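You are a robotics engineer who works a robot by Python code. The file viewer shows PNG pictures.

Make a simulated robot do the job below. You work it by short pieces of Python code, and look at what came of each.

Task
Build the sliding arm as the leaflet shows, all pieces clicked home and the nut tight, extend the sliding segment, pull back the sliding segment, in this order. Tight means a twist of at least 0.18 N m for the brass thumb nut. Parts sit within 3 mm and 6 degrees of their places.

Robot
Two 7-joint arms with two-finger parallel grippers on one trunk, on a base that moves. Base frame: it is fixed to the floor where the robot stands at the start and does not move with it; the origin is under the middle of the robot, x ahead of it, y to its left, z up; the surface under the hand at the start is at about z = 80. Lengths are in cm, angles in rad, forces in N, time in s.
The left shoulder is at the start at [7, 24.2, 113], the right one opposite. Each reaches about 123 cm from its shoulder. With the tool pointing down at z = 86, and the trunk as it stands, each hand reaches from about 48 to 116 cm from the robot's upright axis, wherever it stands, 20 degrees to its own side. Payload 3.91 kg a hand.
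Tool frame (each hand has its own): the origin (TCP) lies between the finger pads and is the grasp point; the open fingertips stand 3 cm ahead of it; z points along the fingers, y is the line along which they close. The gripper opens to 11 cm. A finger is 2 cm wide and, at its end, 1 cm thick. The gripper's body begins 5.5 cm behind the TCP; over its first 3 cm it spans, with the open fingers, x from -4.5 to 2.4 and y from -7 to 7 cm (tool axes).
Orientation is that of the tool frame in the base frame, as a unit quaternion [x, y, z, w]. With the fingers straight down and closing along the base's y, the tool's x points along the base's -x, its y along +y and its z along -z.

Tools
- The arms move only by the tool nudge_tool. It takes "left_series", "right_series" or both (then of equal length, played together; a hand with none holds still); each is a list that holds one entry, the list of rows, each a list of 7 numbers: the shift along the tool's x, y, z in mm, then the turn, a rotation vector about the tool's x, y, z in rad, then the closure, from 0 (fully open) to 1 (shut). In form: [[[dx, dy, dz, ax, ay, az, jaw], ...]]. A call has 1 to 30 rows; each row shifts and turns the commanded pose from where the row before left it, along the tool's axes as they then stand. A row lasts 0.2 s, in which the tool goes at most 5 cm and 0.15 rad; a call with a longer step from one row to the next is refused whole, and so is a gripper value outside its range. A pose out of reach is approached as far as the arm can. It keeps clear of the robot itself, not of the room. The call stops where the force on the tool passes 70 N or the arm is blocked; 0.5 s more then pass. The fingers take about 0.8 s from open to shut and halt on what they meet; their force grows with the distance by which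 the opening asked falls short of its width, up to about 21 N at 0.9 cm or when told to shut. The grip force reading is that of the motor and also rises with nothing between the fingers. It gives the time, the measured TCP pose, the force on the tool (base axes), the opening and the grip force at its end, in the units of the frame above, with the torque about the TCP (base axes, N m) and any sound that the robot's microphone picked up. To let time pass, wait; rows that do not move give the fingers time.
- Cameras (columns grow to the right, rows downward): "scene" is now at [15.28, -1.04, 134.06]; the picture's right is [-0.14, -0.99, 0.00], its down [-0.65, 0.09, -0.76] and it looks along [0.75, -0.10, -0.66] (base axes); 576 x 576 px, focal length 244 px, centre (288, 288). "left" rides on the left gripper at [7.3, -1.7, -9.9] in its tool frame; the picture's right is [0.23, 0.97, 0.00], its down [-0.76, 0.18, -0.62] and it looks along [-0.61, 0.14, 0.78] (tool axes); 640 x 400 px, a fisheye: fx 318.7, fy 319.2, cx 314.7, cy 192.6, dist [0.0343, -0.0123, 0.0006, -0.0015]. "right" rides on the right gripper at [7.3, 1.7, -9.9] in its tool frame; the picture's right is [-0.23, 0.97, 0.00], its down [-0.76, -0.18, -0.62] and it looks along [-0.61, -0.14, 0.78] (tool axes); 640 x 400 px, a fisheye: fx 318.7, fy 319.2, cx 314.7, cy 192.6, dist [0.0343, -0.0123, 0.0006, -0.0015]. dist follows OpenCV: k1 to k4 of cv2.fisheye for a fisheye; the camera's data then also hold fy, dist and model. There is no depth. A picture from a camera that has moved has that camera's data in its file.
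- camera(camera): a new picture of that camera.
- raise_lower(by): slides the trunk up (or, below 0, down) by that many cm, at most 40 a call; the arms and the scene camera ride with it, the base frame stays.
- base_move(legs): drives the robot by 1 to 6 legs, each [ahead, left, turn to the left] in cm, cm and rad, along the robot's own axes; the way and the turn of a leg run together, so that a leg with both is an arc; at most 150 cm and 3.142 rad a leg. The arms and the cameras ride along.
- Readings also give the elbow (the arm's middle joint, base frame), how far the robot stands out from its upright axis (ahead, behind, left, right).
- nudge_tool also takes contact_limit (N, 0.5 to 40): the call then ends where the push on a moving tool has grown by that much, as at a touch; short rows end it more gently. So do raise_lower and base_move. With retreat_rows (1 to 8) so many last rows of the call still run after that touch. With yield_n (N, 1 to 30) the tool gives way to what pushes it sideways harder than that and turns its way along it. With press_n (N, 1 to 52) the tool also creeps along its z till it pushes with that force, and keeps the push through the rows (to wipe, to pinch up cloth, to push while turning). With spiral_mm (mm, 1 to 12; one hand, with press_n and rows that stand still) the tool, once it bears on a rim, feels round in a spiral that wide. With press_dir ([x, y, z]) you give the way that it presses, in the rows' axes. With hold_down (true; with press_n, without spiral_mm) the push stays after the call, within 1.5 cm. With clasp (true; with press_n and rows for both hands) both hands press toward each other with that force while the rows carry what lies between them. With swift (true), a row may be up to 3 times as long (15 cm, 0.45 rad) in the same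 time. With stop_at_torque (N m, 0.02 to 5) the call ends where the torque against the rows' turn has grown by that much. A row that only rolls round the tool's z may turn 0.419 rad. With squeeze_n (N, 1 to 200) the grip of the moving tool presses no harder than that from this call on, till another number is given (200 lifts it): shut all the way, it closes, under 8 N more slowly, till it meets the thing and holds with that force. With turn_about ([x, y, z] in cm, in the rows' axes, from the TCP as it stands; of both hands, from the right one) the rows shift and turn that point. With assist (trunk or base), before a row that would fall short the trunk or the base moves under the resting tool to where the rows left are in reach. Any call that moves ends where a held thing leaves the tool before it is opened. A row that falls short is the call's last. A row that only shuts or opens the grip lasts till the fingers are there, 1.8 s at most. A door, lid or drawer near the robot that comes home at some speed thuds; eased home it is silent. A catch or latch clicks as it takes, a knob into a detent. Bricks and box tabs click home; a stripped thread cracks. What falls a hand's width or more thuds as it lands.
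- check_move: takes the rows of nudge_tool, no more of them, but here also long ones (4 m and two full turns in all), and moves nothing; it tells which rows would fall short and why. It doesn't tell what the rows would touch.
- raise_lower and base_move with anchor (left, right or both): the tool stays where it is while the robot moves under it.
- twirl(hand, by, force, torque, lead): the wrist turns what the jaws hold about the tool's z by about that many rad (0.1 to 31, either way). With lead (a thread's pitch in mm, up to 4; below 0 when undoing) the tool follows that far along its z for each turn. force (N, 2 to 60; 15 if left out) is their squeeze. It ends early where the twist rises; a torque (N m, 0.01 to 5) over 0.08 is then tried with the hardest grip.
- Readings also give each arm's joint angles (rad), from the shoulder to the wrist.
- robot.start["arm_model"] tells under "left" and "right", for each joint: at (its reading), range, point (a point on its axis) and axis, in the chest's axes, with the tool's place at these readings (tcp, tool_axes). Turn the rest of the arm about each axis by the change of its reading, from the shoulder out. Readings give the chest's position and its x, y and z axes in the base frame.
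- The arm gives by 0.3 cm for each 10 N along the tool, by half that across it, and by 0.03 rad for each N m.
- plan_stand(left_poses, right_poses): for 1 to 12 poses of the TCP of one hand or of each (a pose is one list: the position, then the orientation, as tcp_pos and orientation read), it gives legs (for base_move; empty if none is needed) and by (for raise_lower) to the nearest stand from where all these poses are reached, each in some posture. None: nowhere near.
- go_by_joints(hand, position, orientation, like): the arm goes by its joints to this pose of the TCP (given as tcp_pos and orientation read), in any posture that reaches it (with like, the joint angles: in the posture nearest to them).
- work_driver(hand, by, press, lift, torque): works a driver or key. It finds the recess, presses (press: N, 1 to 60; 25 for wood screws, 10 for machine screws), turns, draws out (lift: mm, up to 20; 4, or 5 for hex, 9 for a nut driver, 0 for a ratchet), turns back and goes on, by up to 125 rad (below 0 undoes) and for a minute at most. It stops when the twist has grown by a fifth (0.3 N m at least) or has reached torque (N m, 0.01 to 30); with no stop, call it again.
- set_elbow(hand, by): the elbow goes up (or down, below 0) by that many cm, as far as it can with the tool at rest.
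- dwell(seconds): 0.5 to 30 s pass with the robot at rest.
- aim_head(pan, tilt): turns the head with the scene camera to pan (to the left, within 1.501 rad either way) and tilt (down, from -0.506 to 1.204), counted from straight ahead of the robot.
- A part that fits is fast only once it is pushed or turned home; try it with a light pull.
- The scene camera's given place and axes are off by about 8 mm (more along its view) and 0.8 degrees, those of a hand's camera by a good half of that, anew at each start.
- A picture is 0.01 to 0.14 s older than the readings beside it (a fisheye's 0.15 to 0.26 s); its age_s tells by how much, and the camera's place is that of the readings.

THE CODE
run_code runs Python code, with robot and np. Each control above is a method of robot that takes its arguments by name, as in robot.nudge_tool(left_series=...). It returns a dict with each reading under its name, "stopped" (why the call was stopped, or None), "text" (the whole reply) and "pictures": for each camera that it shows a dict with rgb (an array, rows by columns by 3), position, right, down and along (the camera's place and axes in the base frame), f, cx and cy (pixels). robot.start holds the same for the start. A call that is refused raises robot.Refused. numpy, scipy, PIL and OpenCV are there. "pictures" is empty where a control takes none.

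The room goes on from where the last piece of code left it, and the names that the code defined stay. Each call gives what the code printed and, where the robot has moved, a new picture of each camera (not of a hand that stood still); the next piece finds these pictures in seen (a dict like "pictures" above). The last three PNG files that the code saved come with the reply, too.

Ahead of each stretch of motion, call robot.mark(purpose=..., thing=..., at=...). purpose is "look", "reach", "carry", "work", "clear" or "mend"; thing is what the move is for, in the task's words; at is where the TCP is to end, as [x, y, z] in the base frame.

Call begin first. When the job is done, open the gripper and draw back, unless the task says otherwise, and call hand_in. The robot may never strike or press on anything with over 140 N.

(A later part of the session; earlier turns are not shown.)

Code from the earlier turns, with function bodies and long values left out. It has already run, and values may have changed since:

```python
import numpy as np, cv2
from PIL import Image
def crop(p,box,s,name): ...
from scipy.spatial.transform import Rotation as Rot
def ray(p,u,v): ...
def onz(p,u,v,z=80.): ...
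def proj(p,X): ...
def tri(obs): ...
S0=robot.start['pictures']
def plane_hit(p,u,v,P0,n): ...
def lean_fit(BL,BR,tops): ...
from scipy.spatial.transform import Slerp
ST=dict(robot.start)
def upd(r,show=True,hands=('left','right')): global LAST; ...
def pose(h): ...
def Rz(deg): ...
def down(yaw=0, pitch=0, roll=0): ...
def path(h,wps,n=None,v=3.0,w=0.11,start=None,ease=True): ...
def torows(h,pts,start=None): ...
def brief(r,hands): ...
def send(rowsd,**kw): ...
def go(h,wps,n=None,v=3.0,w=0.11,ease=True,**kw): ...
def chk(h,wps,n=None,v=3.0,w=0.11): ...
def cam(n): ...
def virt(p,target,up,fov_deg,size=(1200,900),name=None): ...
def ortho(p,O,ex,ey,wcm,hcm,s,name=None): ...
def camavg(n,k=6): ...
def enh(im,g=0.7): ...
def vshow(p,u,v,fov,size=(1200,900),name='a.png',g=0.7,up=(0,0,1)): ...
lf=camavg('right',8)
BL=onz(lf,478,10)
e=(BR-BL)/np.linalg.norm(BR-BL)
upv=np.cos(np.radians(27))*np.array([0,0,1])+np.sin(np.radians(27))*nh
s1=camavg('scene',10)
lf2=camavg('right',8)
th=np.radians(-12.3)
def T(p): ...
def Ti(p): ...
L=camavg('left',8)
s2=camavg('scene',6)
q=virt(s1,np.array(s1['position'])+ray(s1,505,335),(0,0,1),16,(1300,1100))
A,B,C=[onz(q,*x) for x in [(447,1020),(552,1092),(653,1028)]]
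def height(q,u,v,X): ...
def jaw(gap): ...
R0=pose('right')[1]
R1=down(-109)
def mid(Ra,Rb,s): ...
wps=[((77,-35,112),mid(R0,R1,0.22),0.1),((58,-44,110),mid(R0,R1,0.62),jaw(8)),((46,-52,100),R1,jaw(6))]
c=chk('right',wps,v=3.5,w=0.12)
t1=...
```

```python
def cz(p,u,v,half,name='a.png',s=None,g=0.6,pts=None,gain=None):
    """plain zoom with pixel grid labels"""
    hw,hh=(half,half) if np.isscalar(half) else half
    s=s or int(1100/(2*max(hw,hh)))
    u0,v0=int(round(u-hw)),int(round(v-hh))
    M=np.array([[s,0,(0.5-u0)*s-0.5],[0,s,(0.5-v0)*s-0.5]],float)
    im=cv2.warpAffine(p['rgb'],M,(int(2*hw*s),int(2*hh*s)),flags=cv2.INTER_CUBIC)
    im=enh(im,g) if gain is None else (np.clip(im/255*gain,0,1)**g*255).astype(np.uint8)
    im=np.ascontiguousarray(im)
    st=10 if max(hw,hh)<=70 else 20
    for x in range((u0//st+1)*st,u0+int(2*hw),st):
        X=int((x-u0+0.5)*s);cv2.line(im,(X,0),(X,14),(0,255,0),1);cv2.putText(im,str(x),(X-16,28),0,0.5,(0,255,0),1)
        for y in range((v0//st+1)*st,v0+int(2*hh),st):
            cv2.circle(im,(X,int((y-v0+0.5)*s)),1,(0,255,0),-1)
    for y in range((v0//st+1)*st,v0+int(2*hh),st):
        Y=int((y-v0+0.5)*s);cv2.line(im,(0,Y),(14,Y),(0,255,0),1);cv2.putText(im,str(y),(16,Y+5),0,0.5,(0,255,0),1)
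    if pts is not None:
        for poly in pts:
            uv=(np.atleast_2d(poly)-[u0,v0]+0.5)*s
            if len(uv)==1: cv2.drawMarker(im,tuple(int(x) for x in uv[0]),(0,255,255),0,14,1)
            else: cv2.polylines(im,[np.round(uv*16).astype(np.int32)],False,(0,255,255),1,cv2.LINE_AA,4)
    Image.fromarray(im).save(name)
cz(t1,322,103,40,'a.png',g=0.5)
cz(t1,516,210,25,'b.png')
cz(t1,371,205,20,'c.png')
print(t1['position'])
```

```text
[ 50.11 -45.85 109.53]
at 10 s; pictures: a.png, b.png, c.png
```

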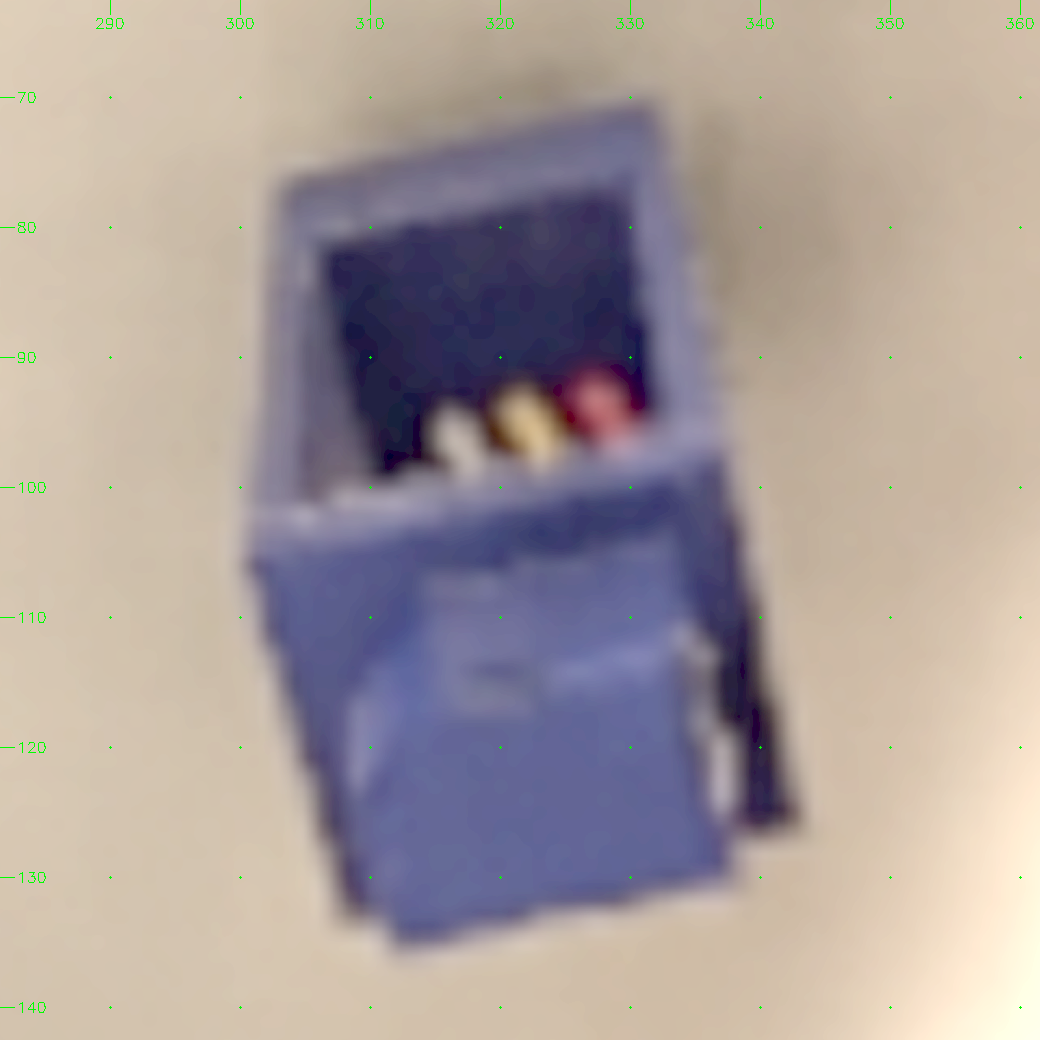

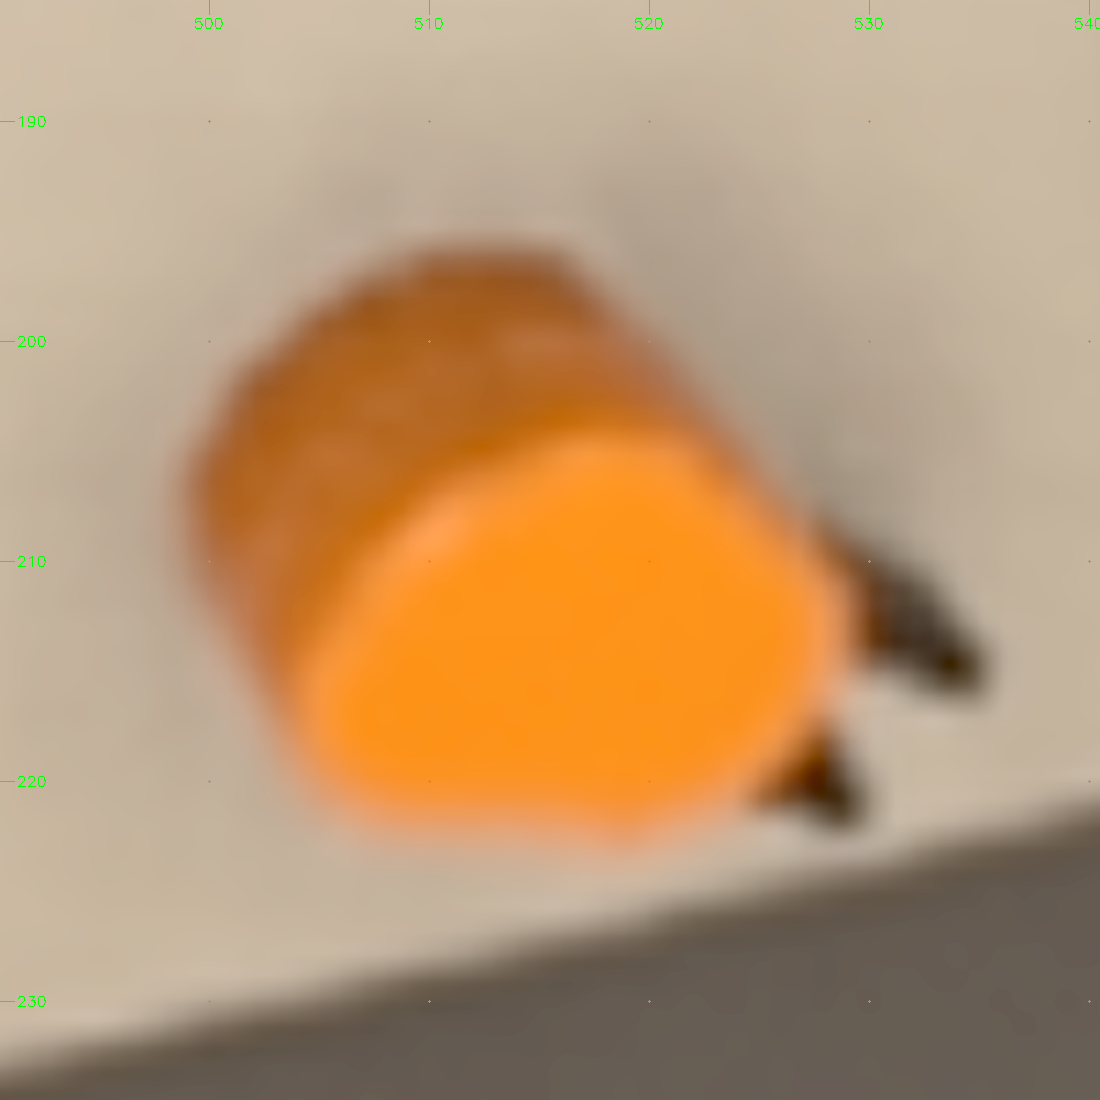

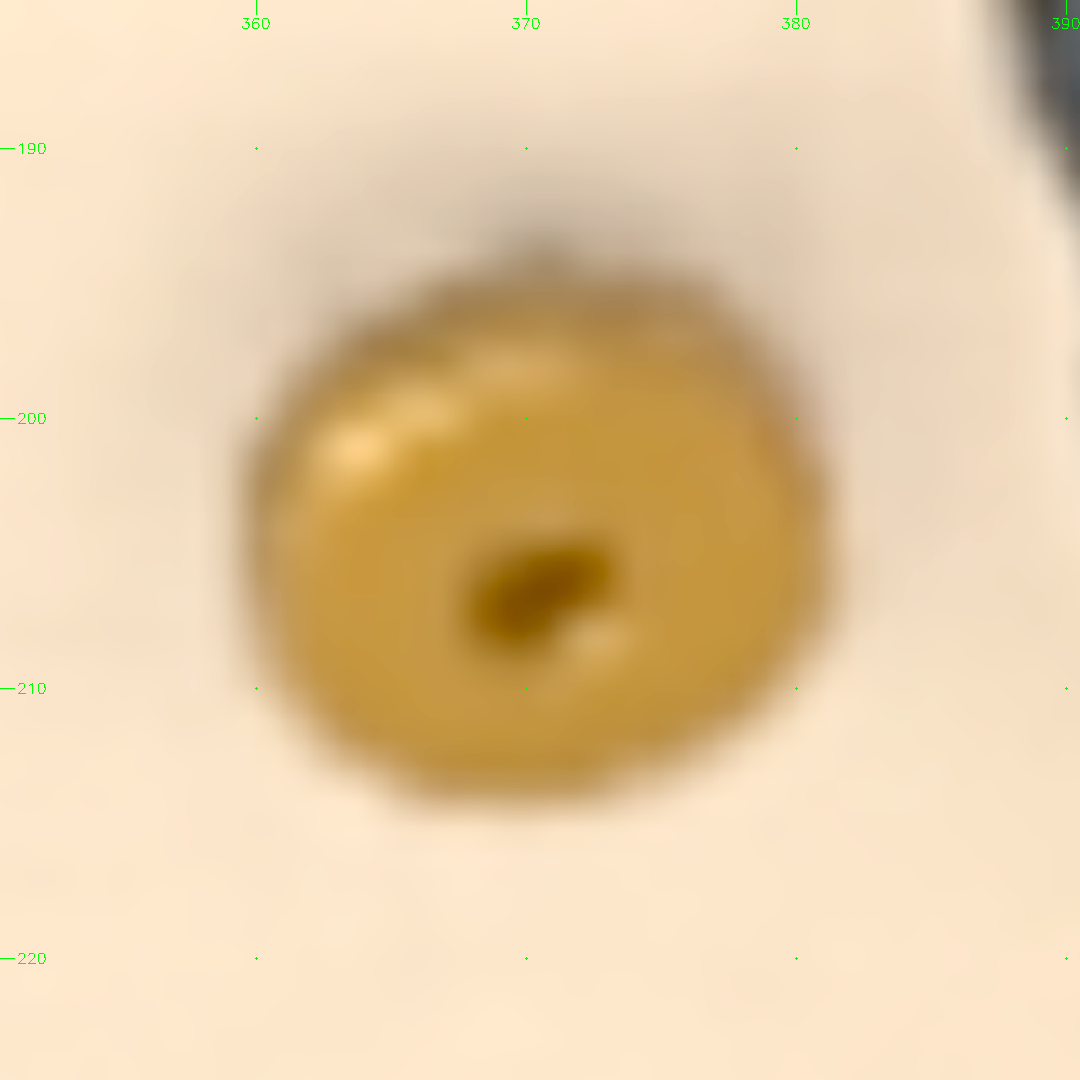

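```python
def toolcam(p,pos,R):
    """camera in the tool frame"""
    q=dict(p);q['position']=R.inv().apply(np.array(p['position'])-pos)
    for k in('right','down','along'):q[k]=R.inv().apply(p[k])
    return q
t1['tcp']=pose('right')
TC=toolcam(t1,*t1['tcp']);print({k:np.round(TC[k],4).tolist() for k in('position','right','down','along')})
def fing(gap,s): return np.array([[-1,s*gap/2,-3],[-1,s*gap/2,3],[1,s*gap/2,3],[1,s*gap/2,-3]])
cz(t1,225,180,50,'a.png',pts=[proj(TC,fing(6,-1))],g=0.5)
cz(t1,395,150,50,'b.png',pts=[proj(TC,fing(6,1))],g=0.5)
cz(lf2,180,190,50,'c.png',pts=[proj(TC,fing(11.02,-1))],g=0.5)
```

```text
{'position': [7.2901, 1.7067, -9.86], 'right': [-0.2238, 0.9746, -0.0021], 'down': [-0.7599, -0.1759, -0.6259], 'along': [-0.6103, -0.1384, 0.7799]}
at 10 s; pictures: a.png, b.png, c.png
```

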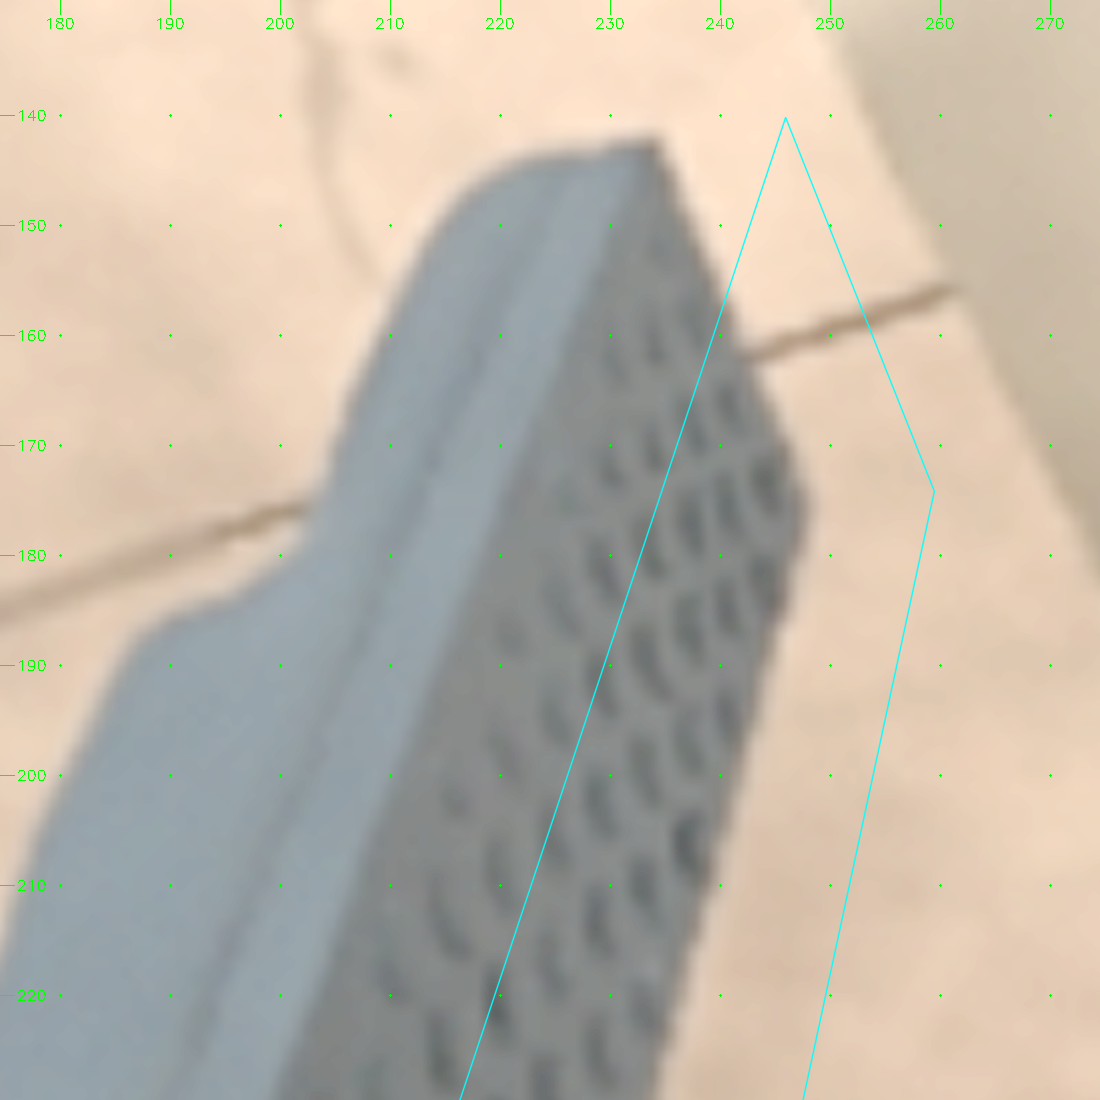

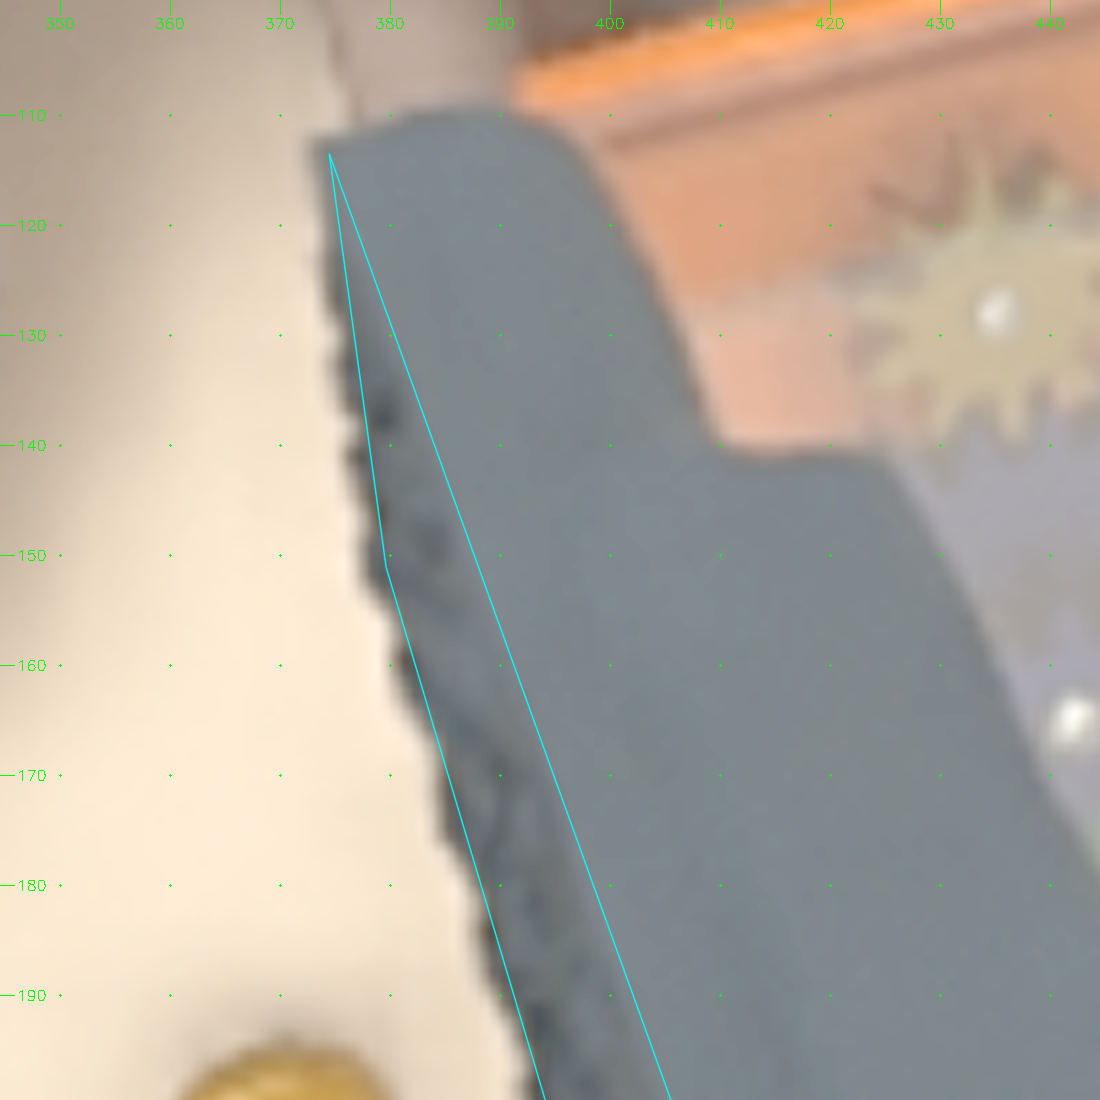

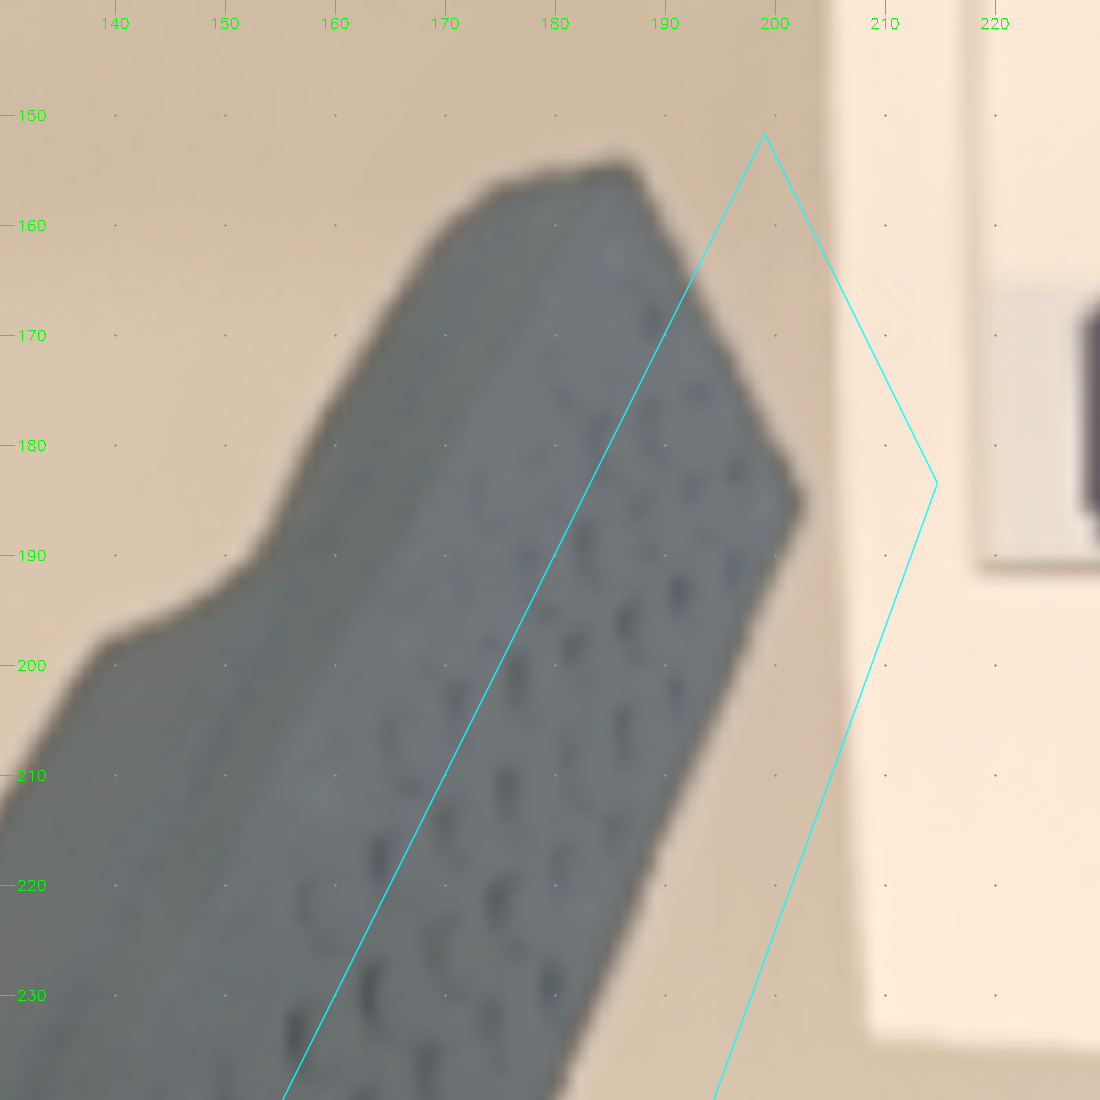

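```python
R0p=S0['right']
cz(R0p,45,105,(45,55),'a.png',g=0.5)
cz(t1,455,55,(90,55),'b.png',g=0.6)
cz(lf2,450,130,40,'c.png',pts=[proj(TC,fing(11.02,1))],g=0.5)
```

```text
at 10 s; pictures: a.png, b.png, c.png
```

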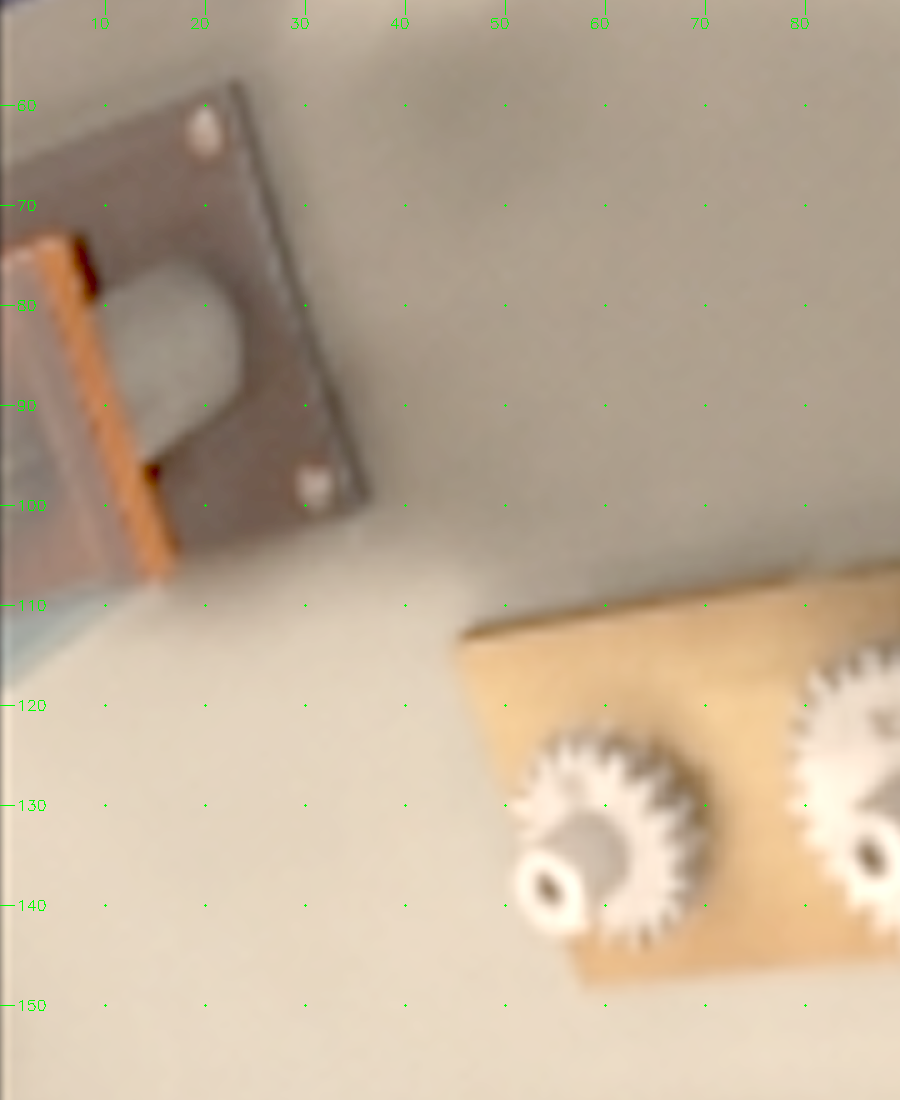

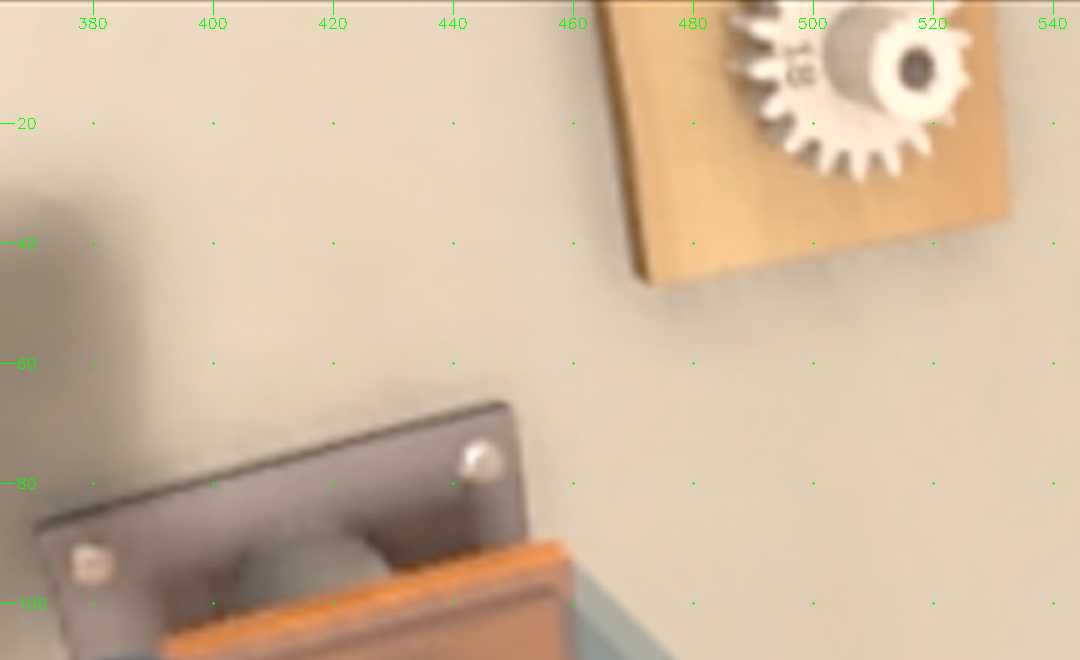

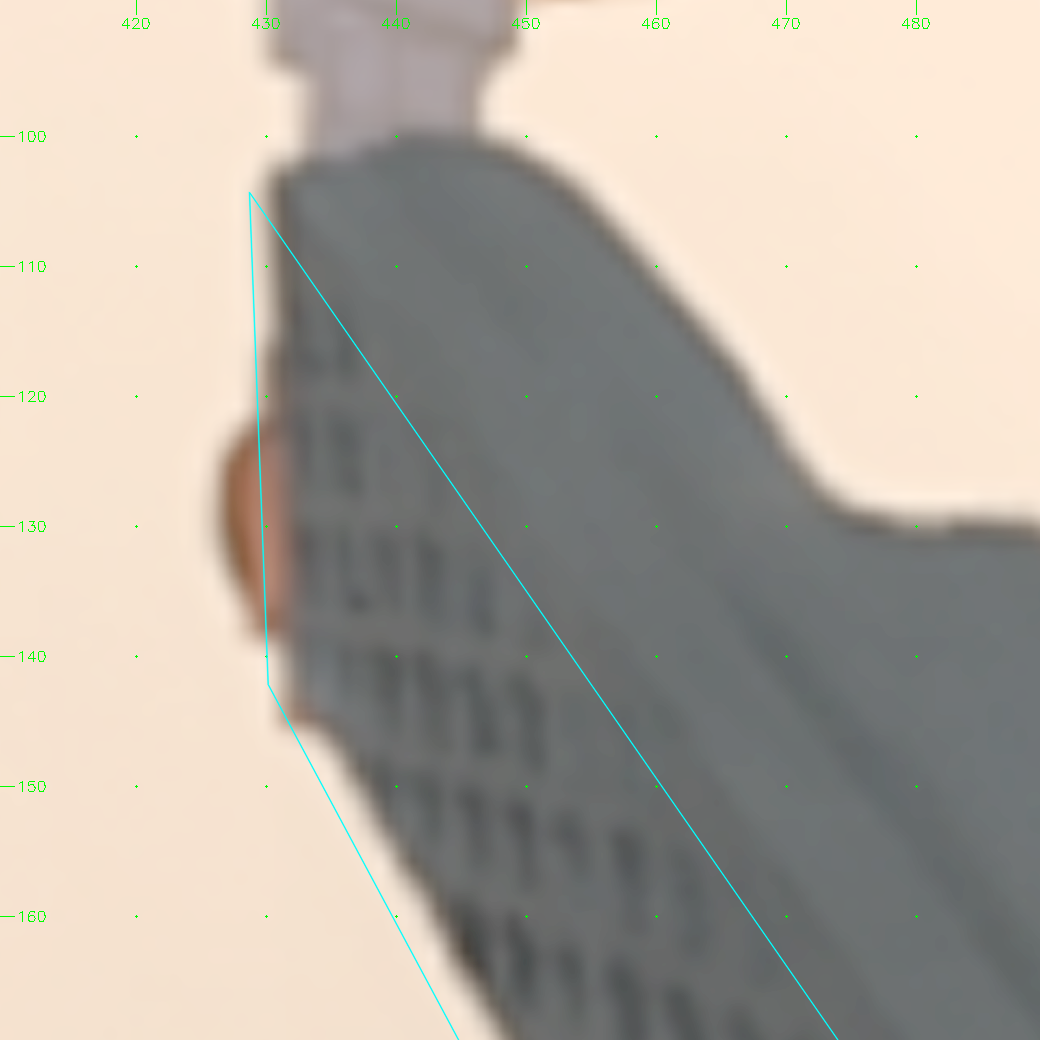

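```python
from scipy.optimize import least_squares
CAL={'left':np.zeros(6),'right':np.zeros(6),'scene':np.zeros(6)}
def cor(p,c):
    M=np.array([p['right'],p['down'],p['along']],float).T
    U,_,Vt=np.linalg.svd(M);M=U@Vt
    q=dict(p);q['position']=np.array(p['position'])+M@c[:3];M2=M@Rot.from_rotvec(c[3:6]).as_matrix()
    q['right'],q['down'],q['along']=M2.T;return q
def planematch(pa,pb,O,ex,ey,w,h,s=14,win=31,maxn=60):
    A=cv2.cvtColor(ortho(pa,O,ex,ey,w,h,s),cv2.COLOR_RGB2GRAY);B=cv2.cvtColor(ortho(pb,O,ex,ey,w,h,s),cv2.COLOR_RGB2GRAY)
    pts=cv2.goodFeaturesToTrack(A,300,0.02,18,blockSize=7);out=[]
    k=win//2;m=24
    for x,y in pts[:,0].astype(int):
        if min(x,y)<k+m or x>=A.shape[1]-k-m or y>=A.shape[0]-k-m: continue
        t=A[y-k:y+k+1,x-k:x+k+1];S=B[y-k-m:y+k+m+1,x-k-m:x+k+m+1]
        if S.min()<3 or t.min()<3: continue
        c=cv2.matchTemplate(S,t,cv2.TM_CCOEFF_NORMED);j,i=np.unravel_index(c.argmax(),c.shape)
        if c[j,i]<0.9 or min(i,j)==0 or max(i,j)==2*m: continue
        dx=0.5*(c[j,i-1]-c[j,i+1])/(c[j,i-1]-2*c[j,i]+c[j,i+1]);dy=0.5*(c[j-1,i]-c[j+1,i])/(c[j-1,i]-2*c[j,i]+c[j+1,i])
        f=lambda x,y:np.array(O)+x/s*np.array(ex)+y/s*np.array(ey)
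        out.append((proj(pa,f(x,y)),proj(pb,f(x+i-m+dx,y+j-m+dy)),(i-m+dx,j-m+dy)))
    return out[:maxn]
mt=planematch(lf,lf2,BL+31*upv-2*e,e,-upv,48,32)
print(len(mt),np.array([m[2] for m in mt]).round(1).tolist())
TR={'right':[],'left':[]}
TR['right']+=[[(lf,*m[0]),(lf2,*m[1])] for m in mt]
TR['right']+=[[(R0p,20,62.7),(t1,379.7,93.4)],[(R0p,31,98.3),(t1,444.6,76.4)],[(R0p,54.2,138.3),(t1,517.3,11)],[(R0p,45.3,113.5),(t1,473.3,47.3)],[(R0p,57.8,148.3),(t1,533,35.8)]]
FG={'right':[(6,-1,1,234.3,141.7),(6,-1,-1,248.3,175.5),(6,1,1,372.8,112),(6,1,-1,377.5,151),(11.02,-1,1,187,154),(11.02,-1,-1,203,185),(11.02,1,1,430.3,102.4),(11.02,1,-1,432,141)],'left':[]}
TCS={'right':TC}
def calib(h,show=True,g0prior=(0,0.15)):
    def res(x):
        c=x[:6];r=[]
        tc=cor(TCS[h],c)
        for gap,s,sx,u,v in FG[h]:
            r+=list((proj(tc,[sx*(1+x[8]),s*(gap/2+x[6]),3+x[7]])-[u,v])/0.8)
        cache={}
        for tr in TR[h]:
            obs=[]
            for p,u,v in tr:
                if id(p) not in cache: cache[id(p)]=cor(p,c)
                obs.append((cache[id(p)],u,v))
            A=np.zeros((3,3));b=np.zeros(3)
            for p,u,v in obs:
                d=ray(p,u,v);M=np.eye(3)-np.outer(d,d);A+=M;b+=M@p['position']
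            X=np.linalg.solve(A,b)
            for p,u,v in obs: r+=list((proj(p,X)-[u,v])/0.8)
        r+=list(c[:3]/0.35)+list(c[3:]/0.006)+[(x[6]-g0prior[0])/g0prior[1],x[7]/0.1,x[8]/0.05]
        return np.array(r)
    s=least_squares(res,np.r_[CAL[h],0,0,0],loss='soft_l1')
    sd=np.sqrt(np.diag(np.linalg.inv(s.jac.T@s.jac)))
    CAL[h]=s.x[:6]
    if show:
        print('x',s.x.round(4).tolist());print('sd',sd.round(4).tolist());print('rms',np.sqrt(np.mean(s.fun**2)),'finger res',(s.fun[:2*len(FG[h])]*0.8).round(1).tolist())
        print('tool-frame cam',cor(TCS[h],CAL[h])['position'])
    return s
s=calib('right')
print((s.fun[-29:-9]*0.8).round(1))
t1c=cor(t1,CAL['right'])
for tr in TR['right'][-5:]: print(tri([(cor(p,CAL['right']),u,v) for p,u,v in tr]))
```

```text
43 [[0.4, -2.0], [-1.0, -2.0], [0.0, -2.2], [2.9, -0.1], [6.2, -0.2], [-0.6, -2.3], [3.2, -1.6], [3.9, -1.0], [6.3, -0.5], [0.0, -2.0], [3.2, -0.1], [-2.0, -2.2], [1.3, -2.1], [6.3, -0.2], [1.1, -1.7], [3.1, -0.1], [3.3, 0.3], [-3.7, -2.2], [-1.8, -2.2], [3.5, -1.5], [3.2, -1.6], [0.7, -2.1], [-1.6, -2.4], [4.2, -1.3], [4.7, -1.0], [0.8, -2.0], [2.0, -1.4], [-0.7, -1.7], [-2.5, -2.5], [3.1, -1.9], [1.5, -1.9], [-0.1, -1.9], [-1.1, -2.0], [1.4, -2.1], [4.7, -0.9], [1.3, -1.8], [0.1, -1.9], [2.1, -1.6], [2.6, -1.4], [1.7, -1.4], [-2.0, -2.1], [3.0, -1.9], [4.0, -1.4]]
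x [0.2167, -0.0939, 0.2383, -0.0112, 0.006, -0.0013, 0.1688, -0.2348, -0.0108]
sd [0.0563, 0.19, 0.1151, 0.0056, 0.0034, 0.0032, 0.0441, 0.2546, 0.0199]
rms 0.35499920922844663 finger res [-0.3, -0.4, 0.0, -0.1, 0.8, 0.4, 1.1, -0.3, -0.2, -1.0, 0.3, -0.3, -0.6, 0.8, -1.3, 0.7]
tool-frame cam [ 7.17  1.9  -9.62]
[-0.1 -0.2  0.4 -0.1 -0.  -0.1  0.3 -0.  -0.   0.1 -0.2 -0.   0.   0.2 -0.3 -0.  -0.   0.  -0.1 -0. ]
(array([ 50.01, -58.94,  80.7 ]), [array([-0.1, -0.2]), array([ 0.4, -0.1])])
(array([ 56.45, -60.38,  80.84]), [array([-0. , -0.1]), array([ 0.3, -0. ])])
(array([ 64.14, -56.03,  84.27]), [array([-0. ,  0.1]), array([-0.2, -0. ])])
(array([ 60.2 , -58.91,  80.85]), [array([0. , 0.2]), array([-0.3, -0. ])])
(array([ 66.8 , -60.25,  81.34]), [array([-0.,  0.]), array([-0.1, -0. ])])
at 10 s; pictures: none, as the robot has not moved
```

```python
def boxpt(c,yaw,lx,ly,z):
    a=np.radians(yaw);return np.array([c[0]+lx*np.cos(a)-ly*np.sin(a),c[1]+lx*np.sin(a)+ly*np.cos(a),z])
def fit(fn,x0,names=None,prior=None):
    s=least_squares(fn,x0);J=s.jac
    sd=np.sqrt(np.diag(np.linalg.pinv(J.T@J)))*0.5
    print('fit',dict(zip(names or range(len(x0)),s.x.round(2).tolist())),'\n sd',sd.round(2).tolist(),'\n res',s.fun.round(1).tolist());return s.x
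# local frame: +x = hand forward (away from camera), +y = hand's left = picture right
obsT=[(-1,-1,0,302.5,76),(-1,1,0,332,69.8),(-1,-1,1,300.3,105),(-1,1,1,337.5,97),(1,-1,1,308,133.5),(1,1,1,343.2,126)]
obsP=[(1,-1,311.5,135.5),(1,1,338,130),(-1,1,334,111.5)]
def f(x,z0=80):
    cx,cy,yaw,a,b,H,pa,ph=x;r=[]
    for sx,sy,t,u,v in obsT: r+=list(proj(t1c,boxpt((cx,cy),yaw,sx*a/2,sy*b/2,z0+t*H))-[u,v])
    for sx,sy,u,v in obsP: r+=list(proj(t1c,boxpt((cx,cy),yaw,sx*pa/2,sy*pa/2,z0+H+ph))-[u,v])
    return np.array(r)
x=fit(f,[45,-53,-109,2.6,2.6,7,1.8,1.2],'cx cy yaw a b H pa ph'.split())
print('nut',onz(t1c,370.8,206.8,80.9),'grip',onz(t1c,516,213.5,82.6))
print('deck corner',onz(t1c,392,107,85.5))
```

```text
fit {'cx': 45.37, 'cy': -55.49, 'yaw': -109.83, 'a': 2.52, 'b': 2.85, 'H': 6.92, 'pa': 1.82, 'ph': 1.28} 
 sd [0.02, 0.04, 0.47, 0.05, 0.03, 0.11, 0.03, 0.07] 
 res [-0.0, -0.1, 0.1, 0.1, 0.2, -0.4, 0.2, 0.3, -0.2, -0.4, -0.0, 0.4, 1.9, 0.4, -0.8, 1.4, -1.2, -1.8]
nut [ 42.89 -71.35  80.9 ] grip [ 59.75 -82.06  82.6 ]
deck corner [ 50.38 -58.36  85.5 ]
at 10 s; pictures: none, as the robot has not moved
```

```python
def snap(h,k=5):
    p=camavg(h,k)
    if h!='scene': p['tcp']=pose(h)
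    return p
def yawof(h):
    R=pose(h)[1];fw=R.apply([-1,0,0]);z=R.apply([0,0,1]);return np.degrees(np.arctan2(fw[1],fw[0])).round(2),(np.degrees(z[:2])).round(2)
robot.mark(purpose="reach",thing="long blue segment",at=[45.4,-55.5,86])
r=go('right',[((45.4,-55.5,92),down(-109.8),jaw(4.6))],v=2.5)
print(yawof('right'))
t2=snap('right');t2c=cor(t2,CAL['right'])
def boxwire(c,yaw,a,b,z0,z1):
    cs=[(-1,-1),(-1,1),(1,1),(1,-1),(-1,-1)]
    out=[[boxpt(c,yaw,sx*a/2,sy*b/2,z) for sx,sy in cs] for z in(z0,z1)]
    out+=[[boxpt(c,yaw,sx*a/2,sy*b/2,z) for z in(z0,z1)] for sx,sy in cs[:4]]
    return [np.array(o) for o in out]
cz(t2,312,125,65,'a.png',g=0.5)
cz(t2,312,125,65,'b.png',g=0.5,pts=[proj(t2c,w) for w in boxwire(x[:2],x[2],x[3],x[4],80,80+x[5])])
```

```text
t=12.2 stopped=None
 right: pos [45.3, -55.57, 91.9] q [0.818, 0.576, -0.001, 0.0] F [0.4, -0.5, -0.5] T [0.03, 0.01, 0.01] gap 4.61 gf 0.1
  | right joints allow a turn about the tool's z of: [3.665, -2.269]
(np.float64(-109.7), array([-0.09, -0.07]))
at 12 s; pictures: scene, right, a.png, b.png
```

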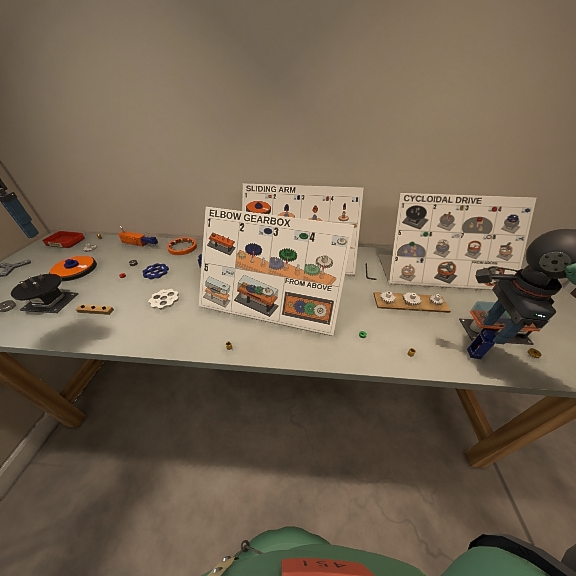

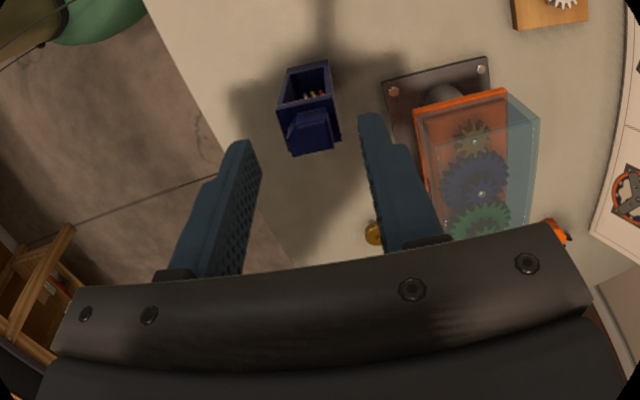

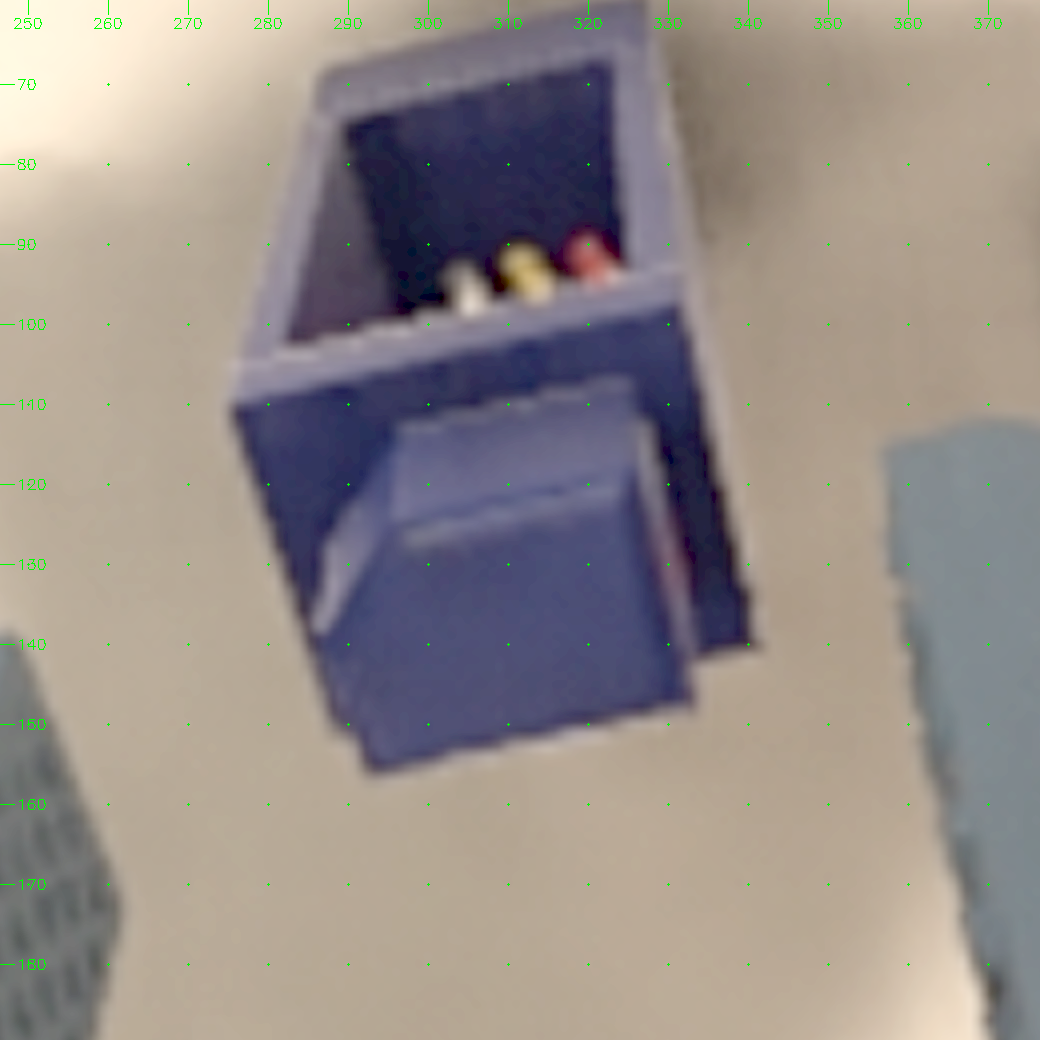

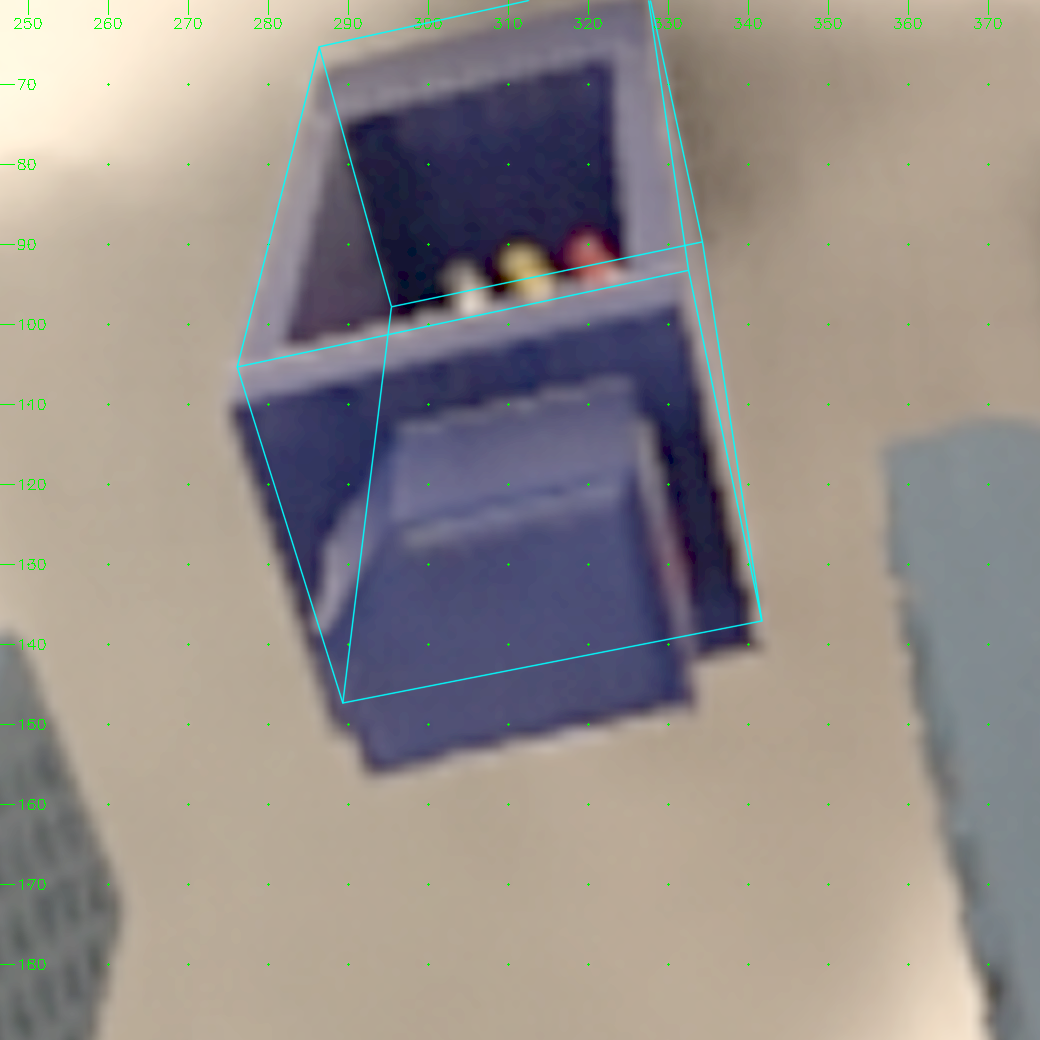

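```python
def blob(p,u,v,r=4,dark=False):
    g=p['rgb'].astype(float).mean(2)
    for _ in range(3):
        u0,v0=int(round(u)),int(round(v));w=g[v0-r:v0+r+1,u0-r:u0+r+1].copy()
        if dark: w=-w
        w=np.clip(w-(np.median(w)+w.max())/2,0,None)
        yy,xx=np.mgrid[-r:r+1,-r:r+1];u,v=u0+(w*xx).sum()/w.sum(),v0+(w*yy).sum()/w.sum()
    return u,v
cz(t2,485,105,(110,100),'a.png')
cz(t1,440,150,(40,40),'b.png')
print(blob(t2,475,141),blob(t2,482,194),blob(t1,435,128),blob(t1,442,165),blob(t2,395,91,6),blob(t2,482,69,6),blob(t1,380,93,5),blob(t1,445,76,5))
```

```text
(np.float64(474.0836120401338), np.float64(140.64214046822744)) (np.float64(480.5230024213075), np.float64(192.8280871670702)) (np.float64(434.83557046979865), np.float64(127.86912751677852)) (np.float64(442.16586538461536), np.float64(164.74278846153845)) (np.float64(391.5182186234818), np.float64(88.43319838056681)) (np.float64(478.6279491833031), np.float64(66.41560798548095)) (np.float64(379.0691307323751), np.float64(93.1697467488022)) (np.float64(443.5572289156627), np.float64(75.26506024096386))
at 12 s; pictures: a.png, b.png
```

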